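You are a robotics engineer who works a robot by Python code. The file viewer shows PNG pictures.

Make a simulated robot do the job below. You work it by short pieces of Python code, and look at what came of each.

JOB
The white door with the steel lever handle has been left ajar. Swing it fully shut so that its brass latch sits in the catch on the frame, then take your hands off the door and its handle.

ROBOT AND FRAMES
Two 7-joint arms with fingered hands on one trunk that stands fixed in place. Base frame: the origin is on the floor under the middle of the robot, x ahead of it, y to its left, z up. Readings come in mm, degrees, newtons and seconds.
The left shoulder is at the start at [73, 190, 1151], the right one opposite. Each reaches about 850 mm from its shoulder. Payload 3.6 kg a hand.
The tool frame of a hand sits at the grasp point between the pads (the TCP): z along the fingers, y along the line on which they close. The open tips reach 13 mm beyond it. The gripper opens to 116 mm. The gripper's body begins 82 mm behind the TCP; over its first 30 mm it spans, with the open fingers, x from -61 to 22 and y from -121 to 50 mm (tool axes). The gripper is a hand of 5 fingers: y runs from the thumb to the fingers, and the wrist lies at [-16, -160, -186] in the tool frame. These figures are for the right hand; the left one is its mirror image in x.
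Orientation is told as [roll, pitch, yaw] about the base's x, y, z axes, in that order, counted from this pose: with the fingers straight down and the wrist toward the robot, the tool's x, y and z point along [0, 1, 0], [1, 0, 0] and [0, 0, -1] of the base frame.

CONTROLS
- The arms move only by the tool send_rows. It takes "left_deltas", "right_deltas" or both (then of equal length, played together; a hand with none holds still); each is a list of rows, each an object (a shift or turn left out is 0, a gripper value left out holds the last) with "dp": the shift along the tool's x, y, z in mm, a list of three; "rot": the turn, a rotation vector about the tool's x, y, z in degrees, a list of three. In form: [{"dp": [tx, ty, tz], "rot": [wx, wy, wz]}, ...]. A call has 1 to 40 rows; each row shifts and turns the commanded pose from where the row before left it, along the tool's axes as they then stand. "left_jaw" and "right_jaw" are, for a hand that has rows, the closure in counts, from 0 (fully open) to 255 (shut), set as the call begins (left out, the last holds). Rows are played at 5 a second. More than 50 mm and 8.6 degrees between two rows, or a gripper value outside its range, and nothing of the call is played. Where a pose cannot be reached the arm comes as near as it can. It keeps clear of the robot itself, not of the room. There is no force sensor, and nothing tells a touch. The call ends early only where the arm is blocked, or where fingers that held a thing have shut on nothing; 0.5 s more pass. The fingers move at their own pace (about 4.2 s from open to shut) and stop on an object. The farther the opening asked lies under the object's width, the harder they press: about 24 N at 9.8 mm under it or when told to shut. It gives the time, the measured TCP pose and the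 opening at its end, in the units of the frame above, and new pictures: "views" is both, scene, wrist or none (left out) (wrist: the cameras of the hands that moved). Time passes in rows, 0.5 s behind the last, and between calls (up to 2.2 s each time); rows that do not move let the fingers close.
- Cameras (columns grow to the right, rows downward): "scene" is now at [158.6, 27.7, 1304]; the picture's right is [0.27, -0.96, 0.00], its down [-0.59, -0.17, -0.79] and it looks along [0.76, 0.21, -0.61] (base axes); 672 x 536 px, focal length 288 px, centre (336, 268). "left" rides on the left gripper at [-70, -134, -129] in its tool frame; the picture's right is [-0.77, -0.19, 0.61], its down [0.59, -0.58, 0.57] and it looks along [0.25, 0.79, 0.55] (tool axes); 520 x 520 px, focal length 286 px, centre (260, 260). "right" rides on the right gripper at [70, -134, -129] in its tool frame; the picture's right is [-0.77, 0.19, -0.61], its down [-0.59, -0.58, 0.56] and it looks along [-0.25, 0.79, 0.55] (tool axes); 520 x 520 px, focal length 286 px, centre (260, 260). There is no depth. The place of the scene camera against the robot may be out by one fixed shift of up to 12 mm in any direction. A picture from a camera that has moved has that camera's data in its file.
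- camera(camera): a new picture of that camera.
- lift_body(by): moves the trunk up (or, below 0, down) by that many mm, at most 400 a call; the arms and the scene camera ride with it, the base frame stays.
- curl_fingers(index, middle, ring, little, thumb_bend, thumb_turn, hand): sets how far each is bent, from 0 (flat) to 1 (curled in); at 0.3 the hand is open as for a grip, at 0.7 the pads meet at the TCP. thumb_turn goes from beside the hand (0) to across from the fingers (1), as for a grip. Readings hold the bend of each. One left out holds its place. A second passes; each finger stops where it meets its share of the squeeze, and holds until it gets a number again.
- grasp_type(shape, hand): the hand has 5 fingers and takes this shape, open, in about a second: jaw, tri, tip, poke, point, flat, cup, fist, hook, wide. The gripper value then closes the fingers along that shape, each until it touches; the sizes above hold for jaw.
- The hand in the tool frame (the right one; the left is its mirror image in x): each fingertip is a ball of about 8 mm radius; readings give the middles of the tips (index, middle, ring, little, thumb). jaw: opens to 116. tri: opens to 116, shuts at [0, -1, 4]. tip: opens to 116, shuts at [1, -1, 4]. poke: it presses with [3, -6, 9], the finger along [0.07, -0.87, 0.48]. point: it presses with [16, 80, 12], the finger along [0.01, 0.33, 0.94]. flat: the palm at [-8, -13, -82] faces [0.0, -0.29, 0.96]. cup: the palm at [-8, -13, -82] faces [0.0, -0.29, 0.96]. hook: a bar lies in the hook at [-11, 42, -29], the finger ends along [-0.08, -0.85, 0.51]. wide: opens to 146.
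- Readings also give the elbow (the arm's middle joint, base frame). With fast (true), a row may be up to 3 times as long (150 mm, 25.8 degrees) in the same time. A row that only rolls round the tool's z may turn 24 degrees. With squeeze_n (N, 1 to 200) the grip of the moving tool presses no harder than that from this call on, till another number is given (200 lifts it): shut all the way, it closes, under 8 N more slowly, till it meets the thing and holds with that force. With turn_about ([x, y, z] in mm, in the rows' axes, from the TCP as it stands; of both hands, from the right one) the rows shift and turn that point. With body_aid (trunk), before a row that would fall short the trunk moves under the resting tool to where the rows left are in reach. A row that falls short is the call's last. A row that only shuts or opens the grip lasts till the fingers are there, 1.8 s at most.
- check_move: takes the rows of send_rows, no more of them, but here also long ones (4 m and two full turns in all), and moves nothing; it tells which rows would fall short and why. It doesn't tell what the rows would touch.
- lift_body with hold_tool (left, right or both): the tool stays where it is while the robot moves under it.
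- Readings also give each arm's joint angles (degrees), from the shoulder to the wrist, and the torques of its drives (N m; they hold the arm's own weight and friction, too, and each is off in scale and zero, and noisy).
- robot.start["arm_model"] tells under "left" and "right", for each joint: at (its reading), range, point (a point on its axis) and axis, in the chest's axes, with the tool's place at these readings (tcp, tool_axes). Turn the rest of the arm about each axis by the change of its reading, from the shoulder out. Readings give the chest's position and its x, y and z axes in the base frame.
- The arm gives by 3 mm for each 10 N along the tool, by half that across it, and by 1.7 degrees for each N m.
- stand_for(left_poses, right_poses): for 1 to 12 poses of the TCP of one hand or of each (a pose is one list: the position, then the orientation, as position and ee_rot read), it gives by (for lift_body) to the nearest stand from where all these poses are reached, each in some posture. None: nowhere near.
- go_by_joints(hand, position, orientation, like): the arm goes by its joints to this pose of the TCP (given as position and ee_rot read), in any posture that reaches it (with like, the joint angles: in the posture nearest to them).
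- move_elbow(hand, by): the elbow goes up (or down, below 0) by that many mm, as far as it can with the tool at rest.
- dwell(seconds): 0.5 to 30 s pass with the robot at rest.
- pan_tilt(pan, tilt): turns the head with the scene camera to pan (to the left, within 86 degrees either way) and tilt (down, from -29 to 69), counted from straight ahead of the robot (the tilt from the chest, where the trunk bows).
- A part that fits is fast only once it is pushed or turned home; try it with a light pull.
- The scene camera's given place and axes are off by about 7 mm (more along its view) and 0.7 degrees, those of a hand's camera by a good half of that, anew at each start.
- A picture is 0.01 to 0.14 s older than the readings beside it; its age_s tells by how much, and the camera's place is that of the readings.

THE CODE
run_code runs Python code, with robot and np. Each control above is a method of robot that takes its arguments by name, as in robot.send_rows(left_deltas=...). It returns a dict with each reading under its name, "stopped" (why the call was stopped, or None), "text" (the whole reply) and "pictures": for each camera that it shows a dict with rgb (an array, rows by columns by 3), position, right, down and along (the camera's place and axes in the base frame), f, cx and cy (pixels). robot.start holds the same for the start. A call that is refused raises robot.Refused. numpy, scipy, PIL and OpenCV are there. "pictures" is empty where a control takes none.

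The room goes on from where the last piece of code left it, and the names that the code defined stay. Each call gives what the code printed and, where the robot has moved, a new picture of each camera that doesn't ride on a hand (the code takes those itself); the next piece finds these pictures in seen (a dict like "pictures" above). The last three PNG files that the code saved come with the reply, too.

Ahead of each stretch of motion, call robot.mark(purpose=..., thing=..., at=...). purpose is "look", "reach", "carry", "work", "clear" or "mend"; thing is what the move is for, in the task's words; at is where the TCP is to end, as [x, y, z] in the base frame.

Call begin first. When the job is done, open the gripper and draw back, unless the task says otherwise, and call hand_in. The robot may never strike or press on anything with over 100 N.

Request:
begin()

```text
The code runs in /workdir/runs/start0.
t: 0.0
left_position: [533.0, 274.1, 1111.7]
left_ee_rot: [0.0, 0.0, 0.0]
left_opening: 115.9
left_shape: jaw
left_bend: [0.3, 0.3, 0.3, 0.3, 0.3, 0.98]
left_fingertips: [[-8.5, 66.5, 5.0], [10.1, 66.1, 4.8], [28.8, 65.6, 0.2], [44.1, 66.1, -19.6], [0.7, -66.4, 4.9]]
left_joint angles: [50.1, 59.7, 5.6, 120.8, 55.9, -106.6, 34.9]
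left_joint torques: [8.77, 12.74, 3.29, 0.75, -0.8, 0.74, -0.17]
left_elbow: [257.9, 432.5, 1075.4]
right_position: [569.1, -166.8, 1185.8]
right_ee_rot: [0.0, 0.0, 0.2]
right_opening: 115.9
right_shape: jaw
right_bend: [0.3, 0.3, 0.3, 0.3, 0.3, 0.98]
right_fingertips: [[8.7, 65.6, 4.6], [-10.4, 66.4, 5.4], [-28.0, 66.7, 0.6], [-44.0, 65.4, -19.6], [-0.6, -66.8, 3.9]]
right_joint angles: [77.5, 49.3, -13.0, 109.6, 50.3, -115.1, 43.1]
right_joint torques: [13.13, 7.04, 5.81, 0.6, -0.75, 1.29, 0.14]
right_elbow: [344.0, -348.8, 1147.3]
trunk travel left (down, up): [-341.0, 421.0]
chest position: [38.2, -0.0, 1147.5]
chest axes: [[0.9924, 0.0, -0.1229], [0.0, 1.0, -0.0001], [0.1229, 0.0001, 0.9924]]
head pan, tilt: [15.7, 37.8]
at 0 s; pictures: scene
```

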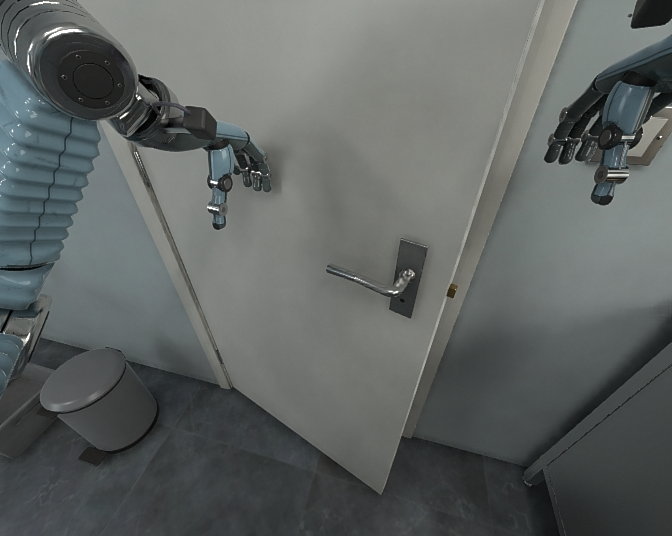

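```python
from PIL import Image
import json
print(robot.start.keys())
print(robot.start['arm_model'])
P0={}
for c in ['scene','left','right']:
    r=robot.camera(camera=c)
    p=r['pictures'][c]; P0[c]=p
    print(c,{k:v for k,v in p.items() if k!='rgb'})
    im=Image.fromarray(p['rgb']); im.resize((im.width*2,im.height*2),Image.LANCZOS).save(c+'0.png')
```

```text
dict_keys(['stopped', 'text', 't', 'left_position', 'left_ee_rot', 'left_opening', 'left_shape', 'left_bend', 'left_fingertips', 'left_joint angles', 'left_joint torques', 'left_elbow', 'right_position', 'right_ee_rot', 'right_opening', 'right_shape', 'right_bend', 'right_fingertips', 'right_joint angles', 'right_joint torques', 'right_elbow', 'trunk travel left (down, up)', 'chest position', 'chest axes', 'head pan, tilt', 'pictures', 'arm_model'])
{'left': {'at': [50.05, 59.72, 5.56, 120.77, 55.91, -106.58, 34.86], 'range': [[-66.0, 170.0], [-23.0, 147.0], [-147.0, 147.0], [2.0, 144.0], [-164.0, 164.0], [-115.0, 115.0], [-172.0, 172.0]], 'point': [[19.6, 124.5, 0.1], [35.0, 190.4, 7.0], [87.8, 263.9, -16.6], [228.4, 430.6, -48.6], [271.3, 397.2, 31.4], [313.8, 290.0, 189.6], [358.8, 290.0, 158.1]], 'axis': [[0.0001, -0.9553, -0.2956], [0.6418, -0.2266, 0.7326], [-0.565, -0.7857, 0.2519], [0.5783, -0.5949, -0.5583], [-0.2167, 0.5478, -0.8081], [-0.3272, -0.8206, -0.4685], [-0.8197, -0.0002, 0.5728]], 'slides': [False, False, False, False, False, False, False], 'tcp': [495.5, 273.8, 24.4], 'tool_axes': [[-0.0002, 1.0, 0.0], [0.9924, 0.0002, 0.1228], [0.1228, 0.0001, -0.9924]]}, 'right': {'at': [77.51, 49.28, -13.04, 109.65, 50.27, -115.14, 43.05], 'range': [[-66.0, 170.0], [-23.0, 147.0], [-147.0, 147.0], [2.0, 144.0], [-164.0, 164.0], [-115.0, 115.0], [-172.0, 172.0]], 'point': [[19.6, -124.7, 0.1], [39.2, -188.1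, 15.1], [116.6, -240.6, 13.5], [306.8, -350.0, 33.7], [335.5, -304.0, 113.7], [341.4, -182.9, 267.6], [386.5, -182.9, 236.0]], 'axis': [[-0.0001, -0.9554, 0.2954], [-0.2159, -0.2884, -0.9328], [0.8271, -0.5617, -0.0177], [-0.4568, -0.6904, 0.561], [0.0302, 0.6183, 0.7854], [0.3918, -0.7302, 0.5598], [0.8196, 0.0006, -0.5729]], 'slides': [False, False, False, False, False, False, False], 'tcp': [523.2, -166.6, 102.3], 'tool_axes': [[-0.0009, 1.0, -0.0003], [0.9924, 0.0009, 0.1227], [0.1227, -0.0002, -0.9924]]}}
scene {'position': array([ 158.6,   27.7, 1304. ]), 'right': array([ 0.2699, -0.9629,  0.    ]), 'down': array([-0.591 , -0.1657, -0.7895]), 'along': array([ 0.7602,  0.2131, -0.6138]), 'f': 288.0, 'cx': 336.0, 'cy': 268.0, 'age_s': 0.034}
left {'position': array([ 397.8,  205.3, 1239.6]), 'right': array([-0.1877, -0.7694, -0.6107]), 'down': array([-0.5766,  0.5897, -0.5657]), 'along': array([ 0.7952,  0.2458, -0.5542]), 'f': 285.7, 'cx': 260.0, 'cy': 260.0, 'age_s': 0.047}
right {'position': array([ 436.1,  -97. , 1314.3]), 'right': array([ 0.1882, -0.7687,  0.6114]), 'down': array([-0.5782, -0.5899, -0.5636]), 'along': array([ 0.7939, -0.2473, -0.5555]), 'f': 285.7, 'cx': 260.0, 'cy': 260.0, 'age_s': 0.024}
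at 0 s; pictures: scene0.png, left0.png, right0.png
```

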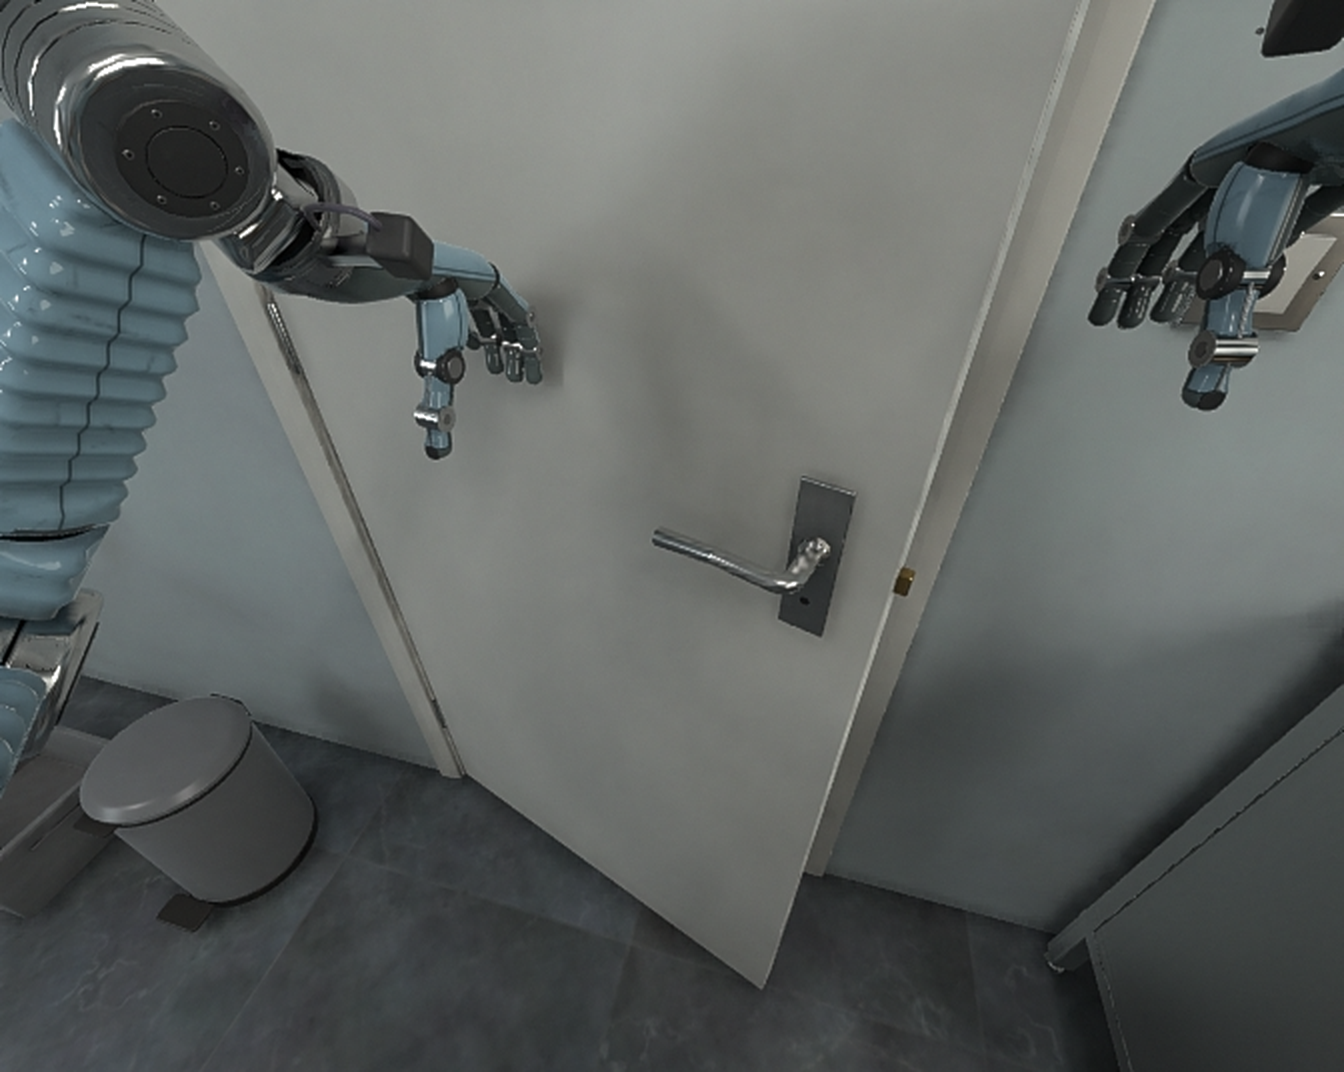

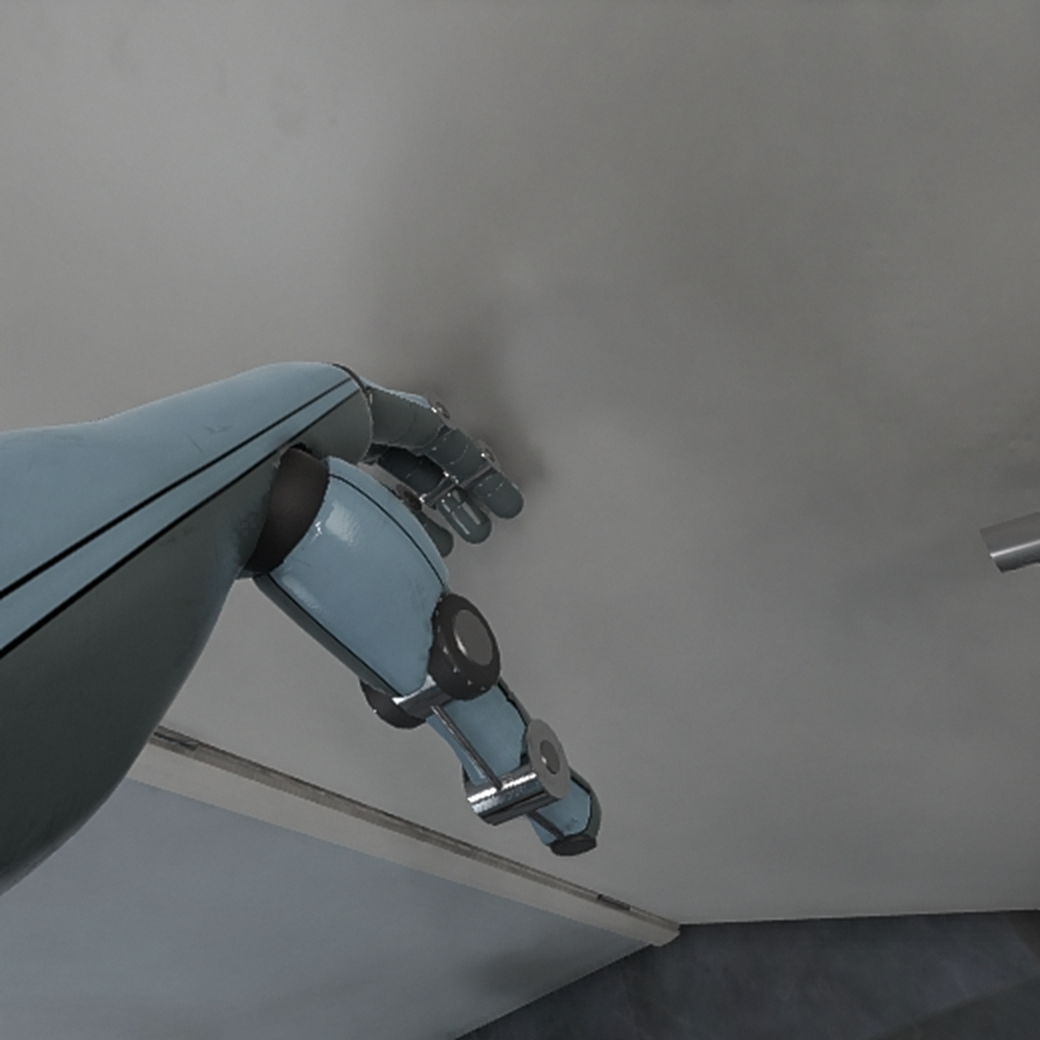

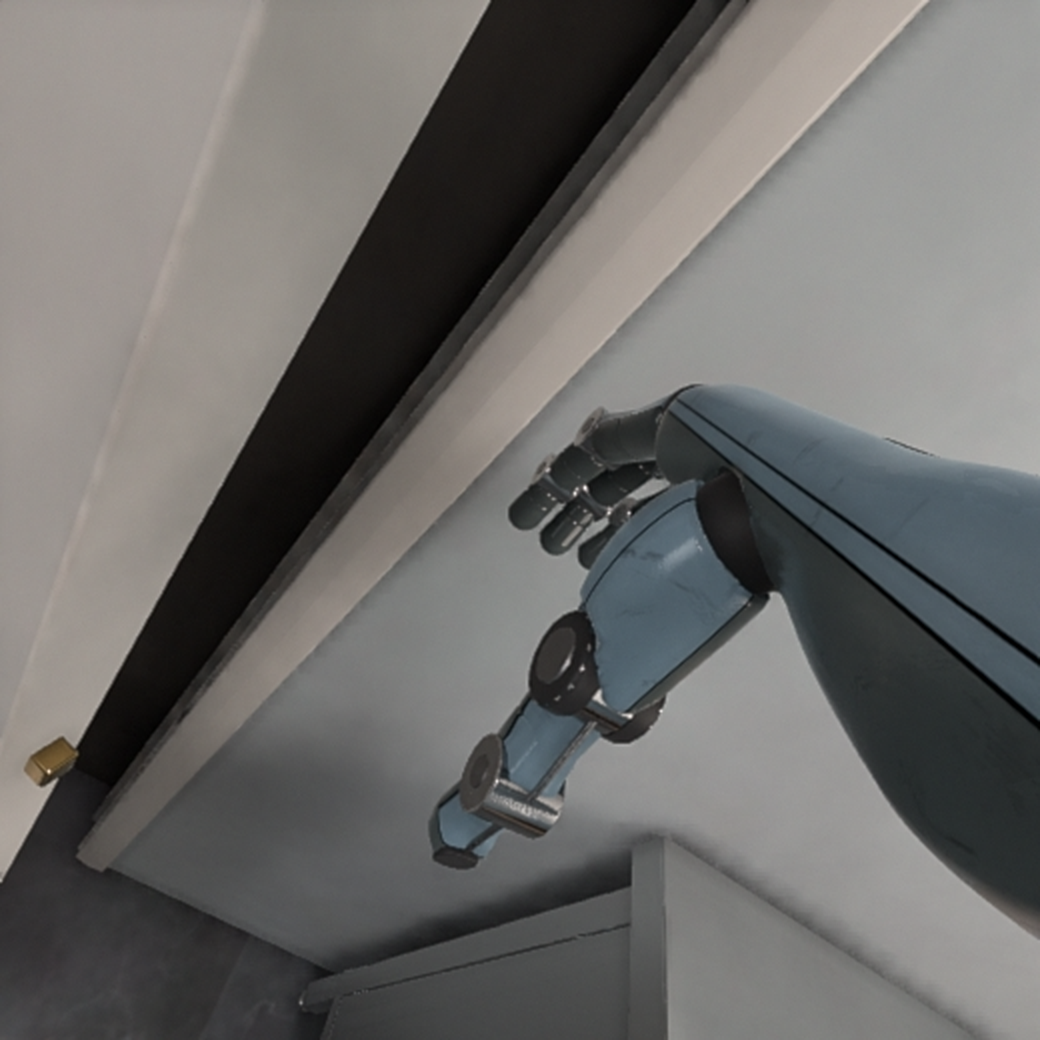

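```python
def ray(p,u,v):
    d=p['along']+p['right']*(u-p['cx'])/p['f']+p['down']*(v-p['cy'])/p['f']
    return np.array(p['position'],float),d/np.linalg.norm(d)
def onplane(p,u,v,n,p0):
    o,d=ray(p,u,v); n=np.array(n,float); t=(np.array(p0)-o)@n/(d@n); return o+t*d
def onz(p,u,v,z=0): return onplane(p,u,v,[0,0,1],[0,0,z])
def tri(*rs):
    A=np.zeros((3,3));b=np.zeros(3)
    for o,d in rs:
        M=np.eye(3)-np.outer(d,d);A+=M;b+=M@o
    x=np.linalg.solve(A,b)
    return x,[np.linalg.norm(np.cross(x-o,d)) for o,d in rs]
def proj(p,X):
    v=np.array(X,float)-p['position']; z=v@p['along']
    return np.array([p['cx']+p['f']*(v@p['right'])/z,p['cy']+p['f']*(v@p['down'])/z])
def crop(p,box,s,name):
    im=Image.fromarray(p['rgb']).crop(box); im=im.resize((im.width*s,im.height*s),Image.BICUBIC); im.save(name); return im
np.set_printoptions(precision=1,suppress=True)
S=P0['scene'];R=P0['right'];L=P0['left']
crop(S,(316,225,476,335),8,'a.png')
crop(R,(0,320,130,450),8,'b.png')
crop(S,(200,360,440,510),5,'c.png')
for n,(u,v) in dict(hb=(233,387),fb=(381.5,494),jr=(411,438),jl=(223,388),wr=(524,466),wl=(130,361)).items(): print(n,onz(S,u,v),onz(S,u,v,8))
print(tri(ray(S,452,291),ray(R,26,380)))
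print(tri(ray(S,328,268.5),ray(L,495,275)))
```

```text
hb [740.5 706.1   0. ] [736.9 701.9   8. ]
fb [517.1 -45.3   0. ] [514.9 -44.9   8. ]
jr [ 740.2 -135.9    0. ] [ 736.7 -134.9    8. ]
jl [723.  749.5   0. ] [719.5 745.1   8. ]
wr [ 756.2 -569.2    0. ] [ 752.6 -565.5    8. ]
wl [ 723.4 1301.1    0. ] [ 720.  1293.3    8. ]
(array([536.2, -61.1, 991.6]), [np.float64(2.4810233409117584), np.float64(2.4810233409117735)])
(array([ 517. ,  137.1, 1017.2]), [np.float64(6.273031899347623), np.float64(6.273031899347652)])
at 0 s; pictures: a.png, b.png, c.png
```

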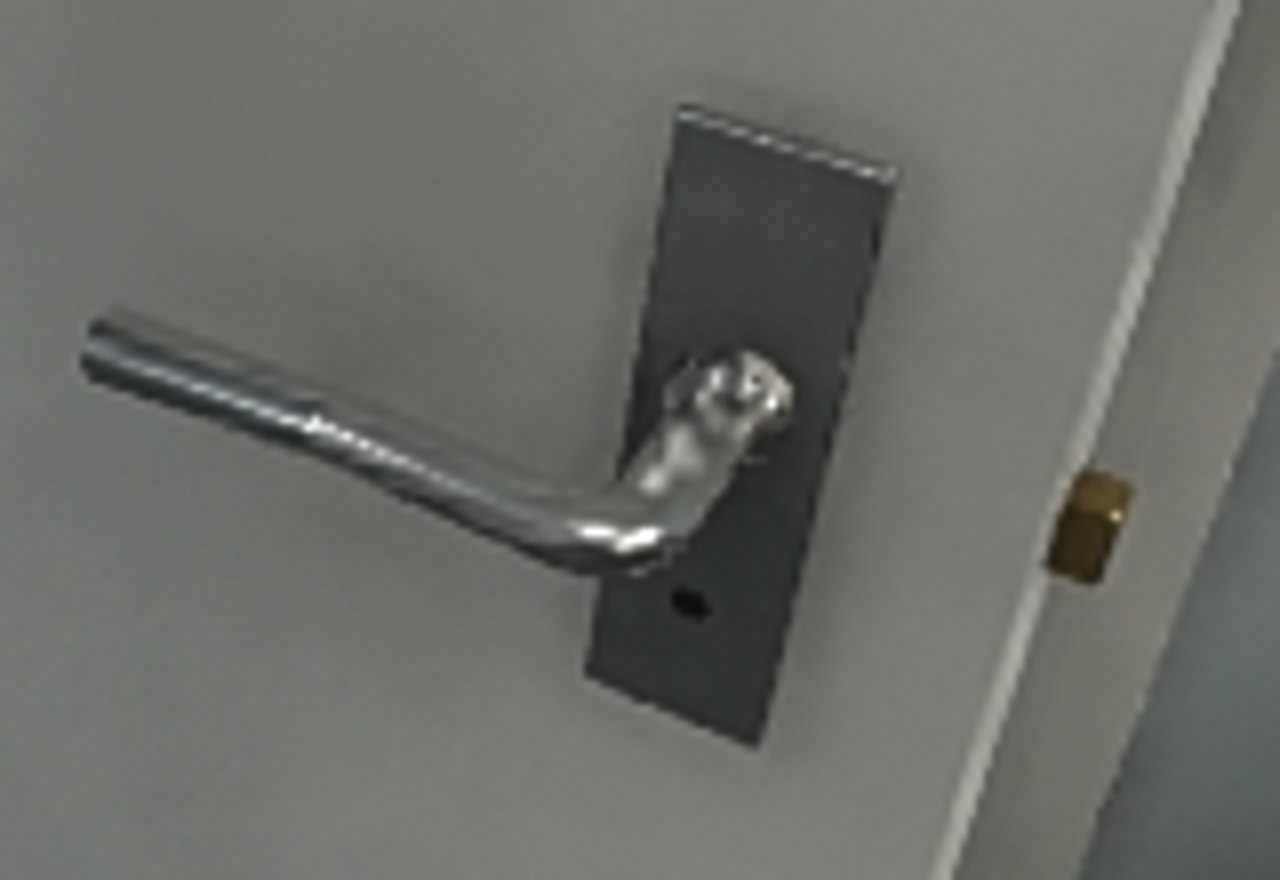

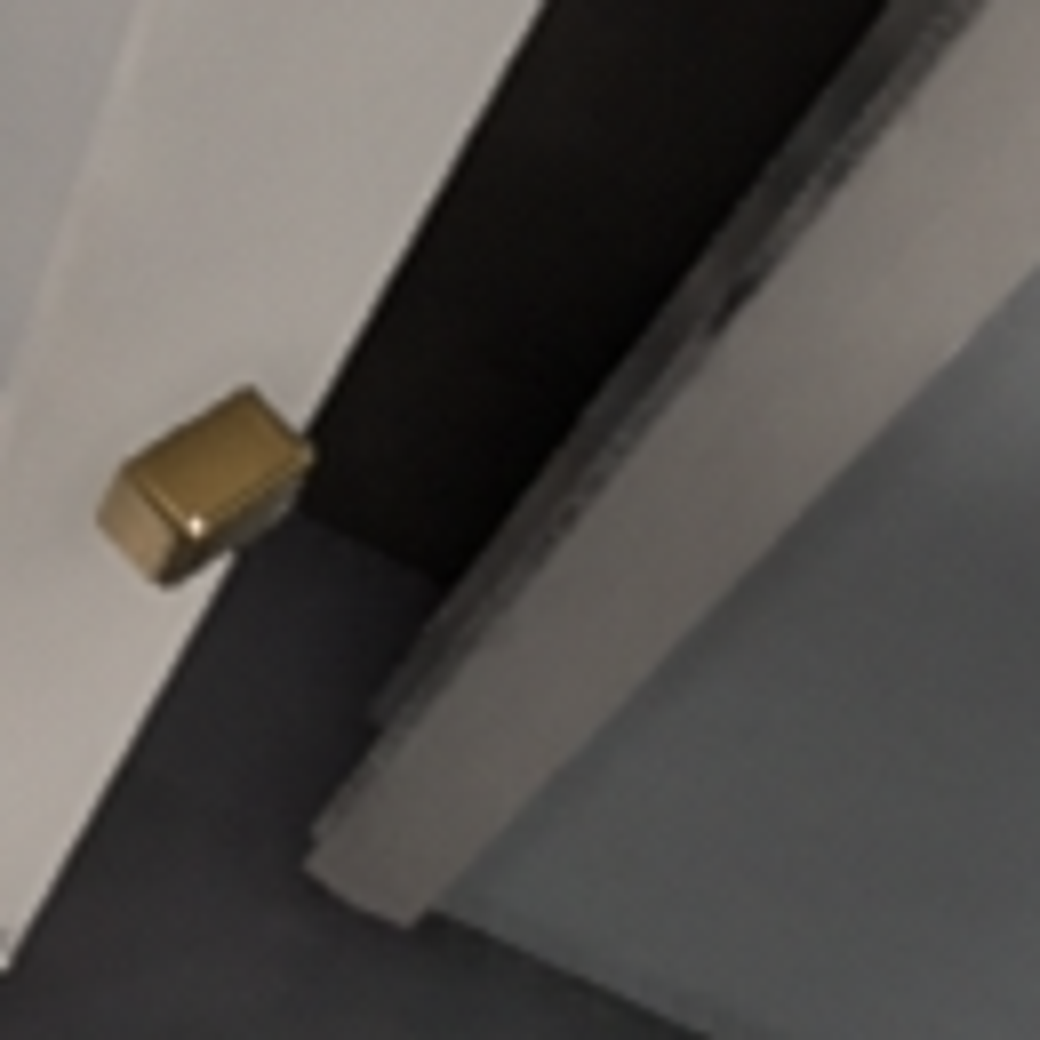

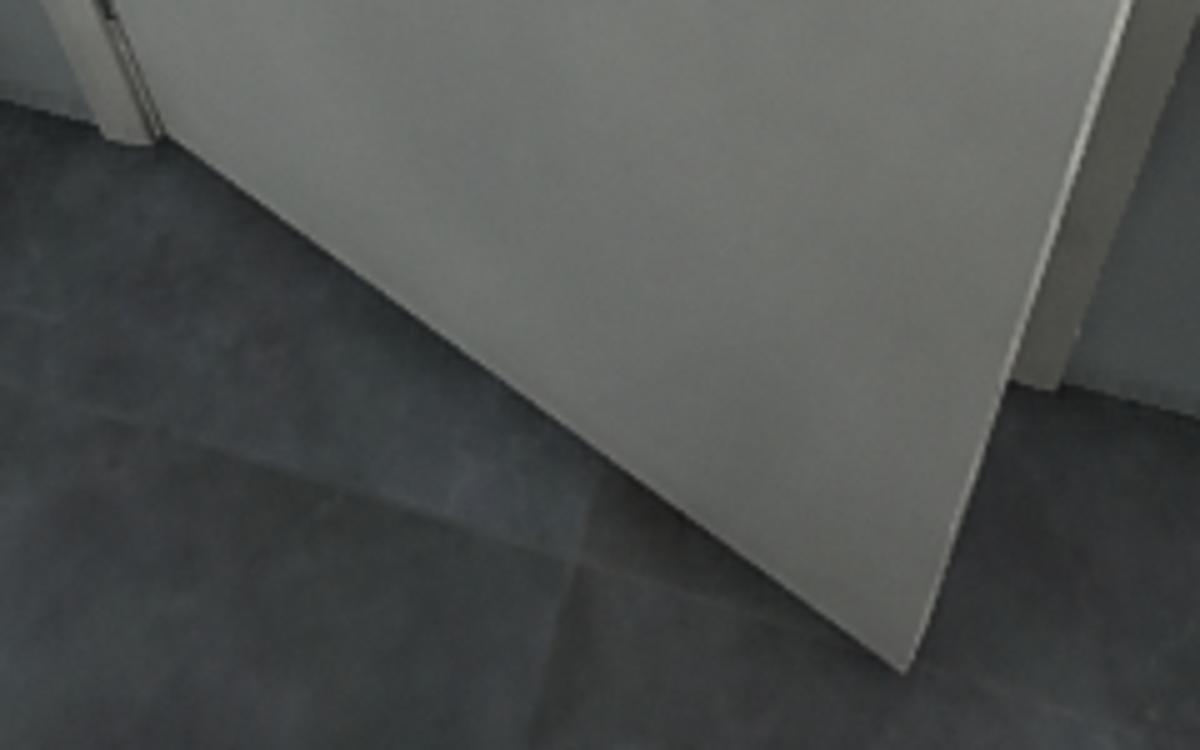

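```python
from PIL import ImageDraw
def gcrop(p,box,s,name,step=10,gain=1.0,pts=None):
    a=np.clip(p['rgb'].astype(float)*gain,0,255).astype(np.uint8)
    im=Image.fromarray(a).crop(box); im=im.resize((im.width*s,im.height*s),Image.BICUBIC)
    d=ImageDraw.Draw(im)
    for u in range((box[0]//step+1)*step,box[2],step):
        d.line([((u-box[0])*s,0),((u-box[0])*s,8)],fill=(255,255,0)); d.text(((u-box[0])*s+2,8),str(u),fill=(255,255,0))
        for v in range((box[1]//step+1)*step,box[3],step):
            d.point([((u-box[0])*s,(v-box[1])*s),((u-box[0])*s+1,(v-box[1])*s),((u-box[0])*s,(v-box[1])*s+1),((u-box[0])*s+1,(v-box[1])*s+1)],fill=(255,255,0))
    for v in range((box[1]//step+1)*step,box[3],step):
        d.text((2,(v-box[1])*s-4),str(v),fill=(255,255,0))
    if pts is not None:
        for X in pts:
            u,v=proj(p,X); x,y=(u-box[0])*s,(v-box[1])*s
            d.ellipse([x-3,y-3,x+3,y+3],outline=(255,0,0))
    im.save(name)
gcrop(L,(220,230,520,520),4,'a.png',20)
gcrop(R,(0,300,200,520),5,'b.png',20,1.5)
gcrop(S,(100,120,300,400),4,'c.png',20,1.3)
```

```text
at 0 s; pictures: a.png, b.png, c.png
```

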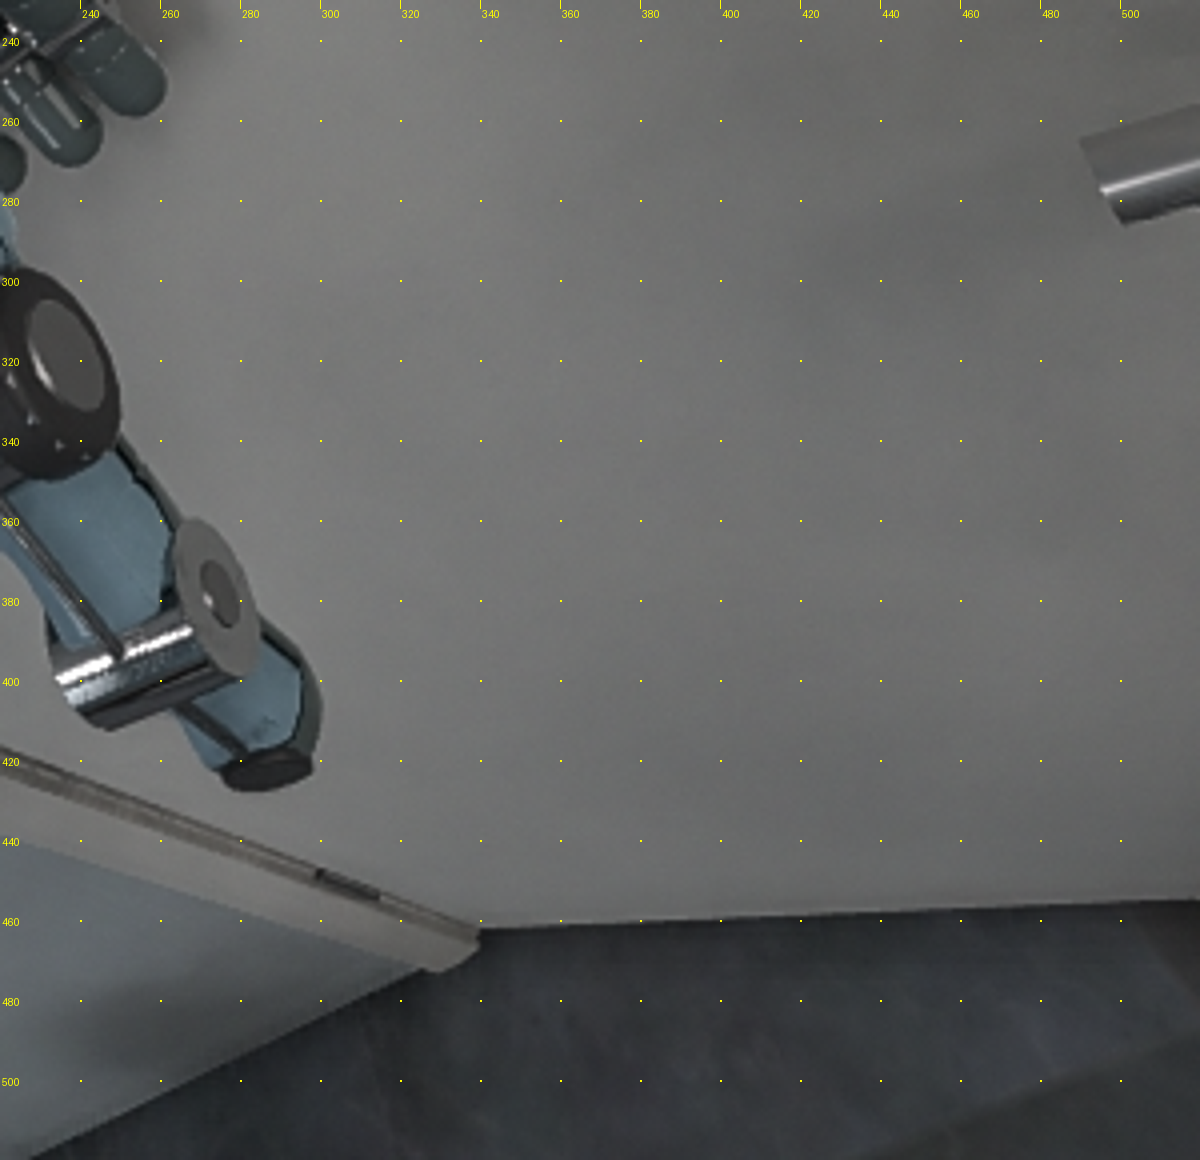

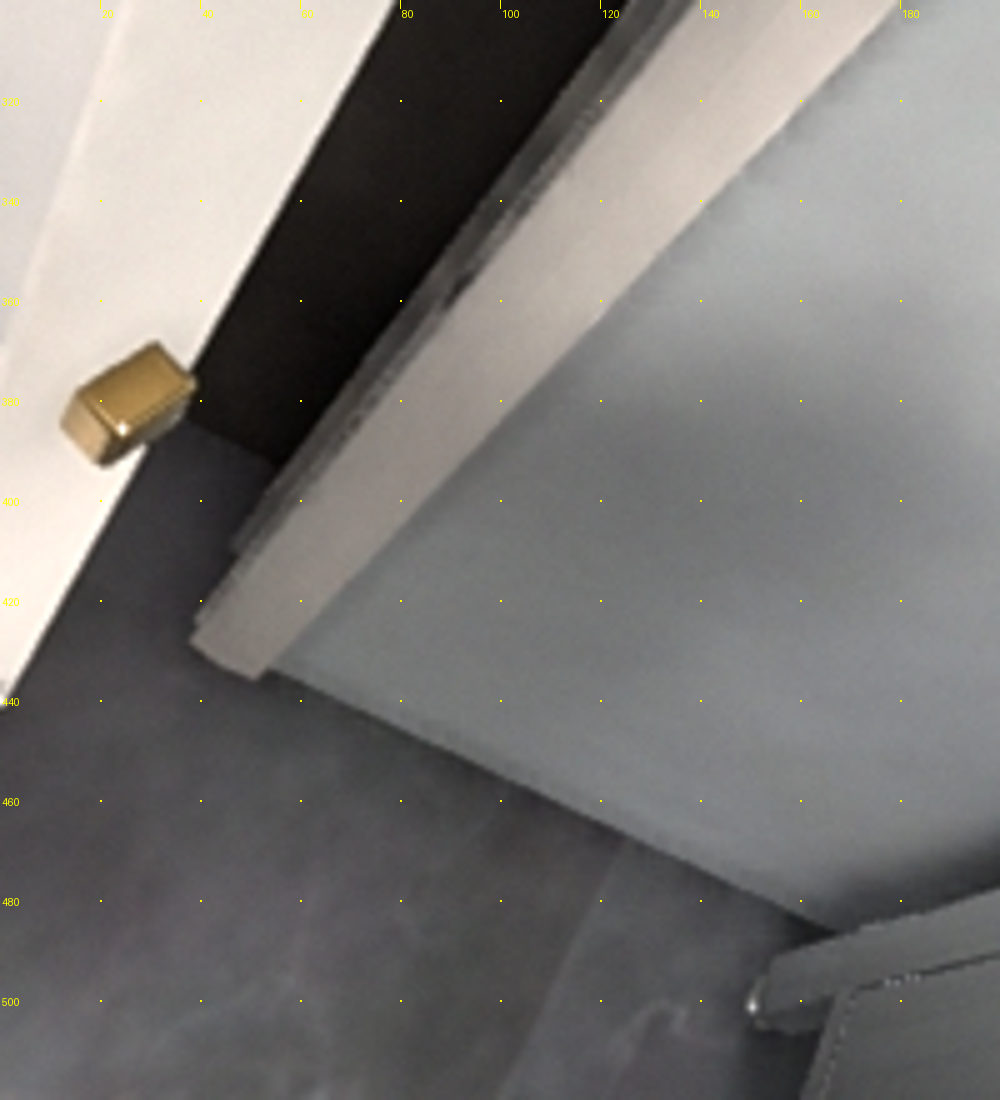

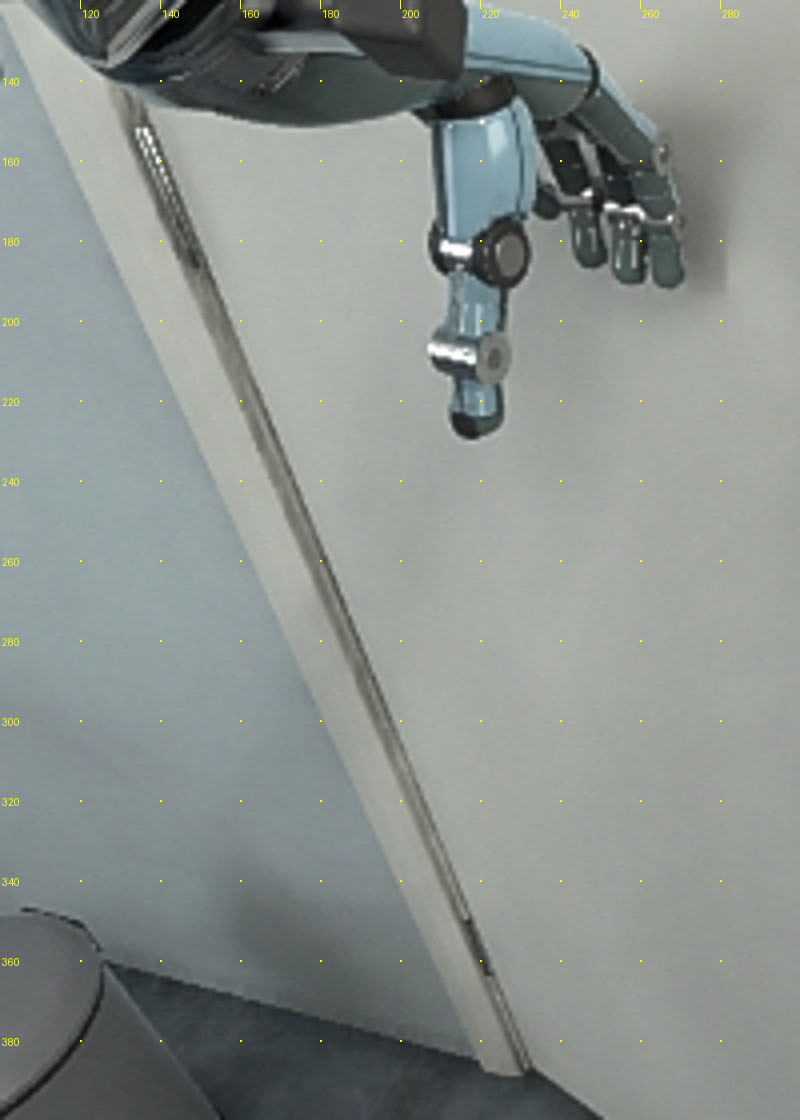

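```python
from scipy.spatial.transform import Rotation as Ro
from scipy.optimize import least_squares
R0=np.array([[0,1,0],[1,0,0],[0,0,-1]],float).T
def rpy2R(e): return Ro.from_euler('xyz',e,degrees=True).as_matrix()@R0
def R2rpy(M): return Ro.from_matrix(M@R0.T).as_euler('xyz',degrees=True)
st=robot.start
def tips(st,h): return np.array(st[h+'_position'])+np.array(st[h+'_fingertips'])@rpy2R(st[h+'_ee_rot']).T
def adj(p,x):
    q=dict(p); M=Ro.from_rotvec(np.radians(x[3:])).as_matrix()
    q['position']=p['position']+x[:3]
    for k in['right','down','along']: q[k]=M@p[k]
    return q
tl,tr=tips(st,'left'),tips(st,'right')
for nm,p,t in[('S',S,tl),('S',S,tr),('L',L,tl),('R',R,tr)]: print(nm,[proj(p,x) for x in t])
obs={ # name: (z or None, views)
'tlo':(0,{'S':(220.5,388),'L':(329.5,473)}),
'tli':(0,{'S':(231,389),'L':(339.5,466.5)}),
'dhb':(None,{'S':(233,386.5),'L':(340,461.5)}),
'h1t':(None,{'S':(216.5,350),'L':(299.5,448)}),
'h1b':(None,{'S':(222,363),'L':(314.5,454)}),
'h2b':(None,{'S':(149.5,186),'L':(98,374)}),
'tip':(None,{'S':(327.6,268.2),'L':(495.5,275)}),
'tro':(0,{'S':(411.5,438),'R':(51,435.5)}),
'lat':(None,{'S':(455.7,289.3),'R':(24.5,385.5)}),
'lab':(None,{'S':(453.5,298),'R':(20.7,393.5)}),
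'leg':(None,{'S':(526,482),'R':(150.5,501)}),
}
known=[('S',tl[0],(267,187.3)),('S',tl[1],(257,186.3)),('S',tl[2],(247.5,182.5)),('L',tl[0],(253,250.5)),('L',tl[1],(238,264)),
('S',tr[0],(550.8,156.5)),('S',tr[1],(566,157.5)),('S',tr[2],(583,155)),('R',tr[0],(263.5,256.5)),('R',tr[1],(278.5,269))]
C={'S':S,'L':L,'R':R}; names=list(obs)
x0=np.concatenate([np.zeros(18)]+[tri(*[ray(C[c],*uv) for c,uv in obs[n][1].items()])[0] for n in names])
def res(x):
    cams={c:adj(C[c],x[6*i:6*i+6]) for i,c in enumerate('SLR')}
    r=list(x[:18]/np.array([7,7,7,.5,.5,.5]+[3,3,3,.3,.3,.3]*2))
    X={n:x[18+3*i:21+3*i] for i,n in enumerate(names)}
    for n in names:
        for c,uv in obs[n][1].items(): r+=list((proj(cams[c],X[n])-uv)/0.8)
        if obs[n][0] is not None: r.append(X[n][2]/1)
    for c,Xk,uv in known: r+=list((proj(cams[c],Xk)-uv)/1.5)
    r+=list((X['h1t']-X['h1b'])[:2]/2)+list((X['h1t']-X['h2b'])[:2]/2)
    return np.array(r)
s=least_squares(res,x0); print(s.cost, s.x[:18].reshape(3,6))
XX={n:s.x[18+3*i:21+3*i] for i,n in enumerate(names)}
for n in names: print(n,XX[n])
Sc,Lc,Rc=[adj(C[c],s.x[6*i:6*i+6]) for i,c in enumerate('SLR')]
camfix=s.x[:18].reshape(3,6)
for n,(u,v) in dict(hb=(233,386.5),fb=(381,494.5),jr=(411.5,438),wr=(524,466),wl=(130,361),w2=(413,437),w3=(220,385)).items(): print(n,onz(Sc,u,v),onz(Sc,u,v,8))
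for uv in [(340,461.5),(520,454.3),(228,519.5),(326,472)]: print('L',onz(Lc,*uv),onz(Lc,*uv,8))
for uv in [(38,428),(51,435.5),(54,433.5),(167,486),(39.5,423),(46.5,410)]: print('R',onz(Rc,*uv))
```

```text
S [array([273.5, 186.1]), array([263.7, 184.9]), array([253.6, 181.4]), array([243.9, 169.4]), array([226.7, 220.5])]
S [array([558.4, 156.7]), array([573.7, 158.3]), array([590.2, 155.7]), array([613.4, 140.9]), array([610.6, 195.3])]
L [array([256.5, 253.6]), array([240.3, 266.2]), array([221.2, 276. ]), array([192.6, 273.6]), array([288.9, 410.2])]
R [array([263.2, 255.5]), array([279.4, 268.3]), array([297.8, 276.6]), array([327.4, 275.7]), array([231.8, 415.2])]
7.454888884837416 [[ 5.  -2.5 -0.2  0.1 -0.  -0.9]
 [-3.  -0.9 -0.9  0.   0.3  0.1]
 [ 0.7 -0.2 -1.6 -0.2 -0.4  0. ]]
tlo [738.8 753.4  -0. ]
tli [744.6 703.7  -0. ]
dhb [755.3 693.8   7.9]
h1t [749.1 692.7 303.2]
h1b [748.6 693.  208.5]
h2b [ 749.7  692.2 1007. ]
tip [ 517.4  132.3 1017.5]
tro [ 740.4 -146.7    0.1]
lat [ 529.3  -68.1 1006.1]
lab [528.1 -68.7 989.1]
leg [ 683.2 -557.8   32.3]
hb [758.8 698.4   0. ] [755.1 694.2   8. ]
fb [519.1 -49.7   0. ] [516.9 -49.2   8. ]
jr [ 743.2 -147.3    0. ] [ 739.7 -146.2    8. ]
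wr [ 751.7 -578.3    0. ] [ 748.1 -574.6    8. ]
wl [ 749.  1293.5    0. ] [ 745.4 1285.7    8. ]
w2 [ 748.8 -153.2    0. ] [ 745.2 -152.1    8. ]
w3 [749.7 763.5   0. ] [746.1 758.9   8. ]
L [757.6 696.5   0. ] [755.2 693.3   8. ]
L [580.7 161.1   0. ] [579.5 161.4   8. ]
L [ 749.4 1279.4    0. ] [ 747.1 1272.4    8. ]
L [747.3 766.4   0. ] [745.  762.8   8. ]
R [742.9 -97.6   0. ]
R [ 739.3 -146.7    0. ]
R [ 747.5 -151.     0. ]
R [ 748.1 -609.1    0. ]
R [756.6 -91.4   0. ]
R [797.4 -83.    0. ]
at 0 s; pictures: none, as the robot has not moved
```

```python
A=np.array([755.2,693.5,0]);B=np.array([516.9,-49.2,0])
e=(B-A)/np.linalg.norm(B-A); n=np.array([-e[1],e[0],0]) # n: into the door
print(e*100,n*100,np.degrees(np.arctan2(-n[1],n[0])))
def dc(X): X=np.array(X); return np.array([(X-A)@e,(X-A)@n,X[2]])
print('tip',dc(XX['tip']),'latch',dc(XX['lat']),dc(XX['lab']))
f=lambda x,y:(316+x/8,225+y/8)
for nm,xy in dict(tl=(678,118),tr=(893,187),bl=(585,672),br=(758,748),sp=(728,410),key=(689,604)).items():
    X=onplane(Sc,*f(*xy),n,A-5*n); print(nm,X,dc(X))
for zz in (1000,1010,1017.5,1025):
  for nm,xy in dict(tip=(93,345),mid=(320,425),b=(560,518),corner=(628,545),sp=(728,410)).items():
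    X=onz(Sc,*f(*xy),zz); print(zz,nm,X,dc(X))
# door front vertical edge from two views
def vline(p,u,v):
    o,d=ray(p,u,v); o=o.copy();d=d.copy();o[2]=0;d[2]=0;return o,d/np.linalg.norm(d)
print(tri(vline(Sc,*f(1215,0)),vline(Rc,26,300)), tri(vline(Sc,540,0),vline(Rc,128,0)))
gcrop(S,(316,225,476,335),8,'a.png',10,1.4)
```

```text
[-30.6 -95.2   0. ] [ 95.2 -30.6   0. ] 17.789167432456335
tip [ 607.   -55.  1017.5] latch [ 794.3   17.6 1006.1] [795.2  16.6 989.1]
tl [ 535.6   25.3 1076.9] [ 703.3   -5.  1076.9]
tr [ 523.2  -13.2 1076.3] [ 743.8   -5.  1076.3]
bl [535.8  26.2 931.6] [702.4  -5.  931.6]
br [523.5 -12.4 930.8] [742.9  -5.  930.8]
sp [ 529.7    6.9 1016. ] [ 722.7   -5.  1016. ]
key [529.7   7.2 963. ] [722.4  -5.  963. ]
1000 tip [ 537.8  139.3 1000. ] [ 594.1  -37.7 1000. ]
1000 mid [ 523.9   86.7 1000. ] [ 648.5  -34.9 1000. ]
1000 b [ 507.9   35.5 1000. ] [ 702.1  -34.4 1000. ]
1000 corner [ 503.5   21.8 1000. ] [ 716.5  -34.5 1000. ]
1000 sp [ 550.     5.9 1000. ] [ 717.4   14.7 1000. ]
1010 tip [ 525.5  135.5 1010. ] [ 601.5  -48.3 1010. ]
1010 mid [ 512.    84.7 1010. ] [ 654.   -45.6 1010. ]
1010 b [ 496.6   35.2 1010. ] [ 705.9  -45.1 1010. ]
1010 corner [ 492.3   22.  1010. ] [ 719.8  -45.2 1010. ]
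1010 sp [ 537.3    6.5 1010. ] [ 720.7    2.4 1010. ]
1017.5 tip [ 516.3  132.7 1017.5] [ 607.   -56.2 1017.5]
1017.5 mid [ 503.1   83.2 1017.5] [ 658.2  -53.6 1017.5]
1017.5 b [ 488.1   34.9 1017.5] [ 708.7  -53.1 1017.5]
1017.5 corner [ 483.9   22.  1017.5] [ 722.2  -53.2 1017.5]
1017.5 sp [ 527.8    7.  1017.5] [ 723.1   -6.8 1017.5]
1025 tip [ 507.   129.9 1025. ] [ 612.5  -64.1 1025. ]
1025 mid [ 494.2   81.6 1025. ] [ 662.3  -61.6 1025. ]
1025 b [ 479.6   34.6 1025. ] [ 711.6  -61.2 1025. ]
1025 corner [ 475.5   22.1 1025. ] [ 724.7  -61.2 1025. ]
1025 sp [ 518.2    7.5 1025. ] [ 725.6  -16.  1025. ]
(array([518.5, -54.3,   0. ]), [np.float64(4.263256414560601e-14), np.float64(2.842170943040401e-14)]) (array([517.9, -54.8,   0. ]), [np.float64(0.0), np.float64(7.105427357601002e-15)])
at 0 s; pictures: a.png
```

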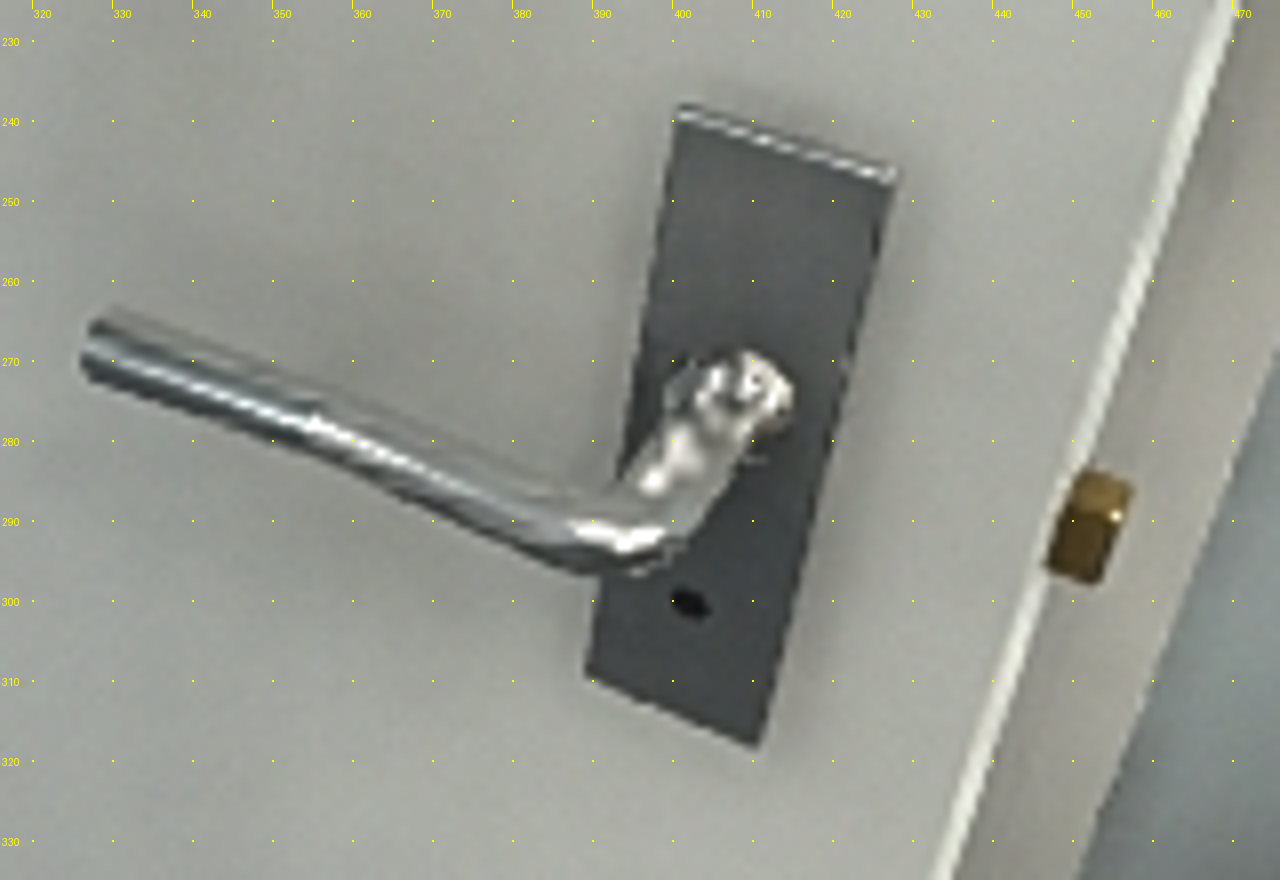

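```python
gcrop(L,(140,165,280,295),8,'a.png',10,1.6)
gcrop(S,(530,40,672,215),6,'b.png',10,1.6)
gcrop(R,(240,175,390,305),8,'c.png',10,1.6)
H=np.array([749.5,692.5,0]); up=np.array([0,0,1.])
def dp(s,d,z): return A+s*e+d*n+z*up
for th in (30,45,60):
    M=rpy2R([0,-th,-17.8]); p=dp(666,-55,1017)-M@np.array([0,42,-29])
    print(th,p,robot.stand_for(left_poses=[list(p)+[0,-th,-17.8],list(p+[0,0,50])+[0,-th,-17.8]])['text'])
```

```text
30 [478.5  82.8 970.9] by: 100.0
45 [490.6  79.  966.8] by: 100.0
60 [503.3  74.9 966.1] by: 0.0
at 0 s; pictures: scene, a.png, b.png, c.png
```

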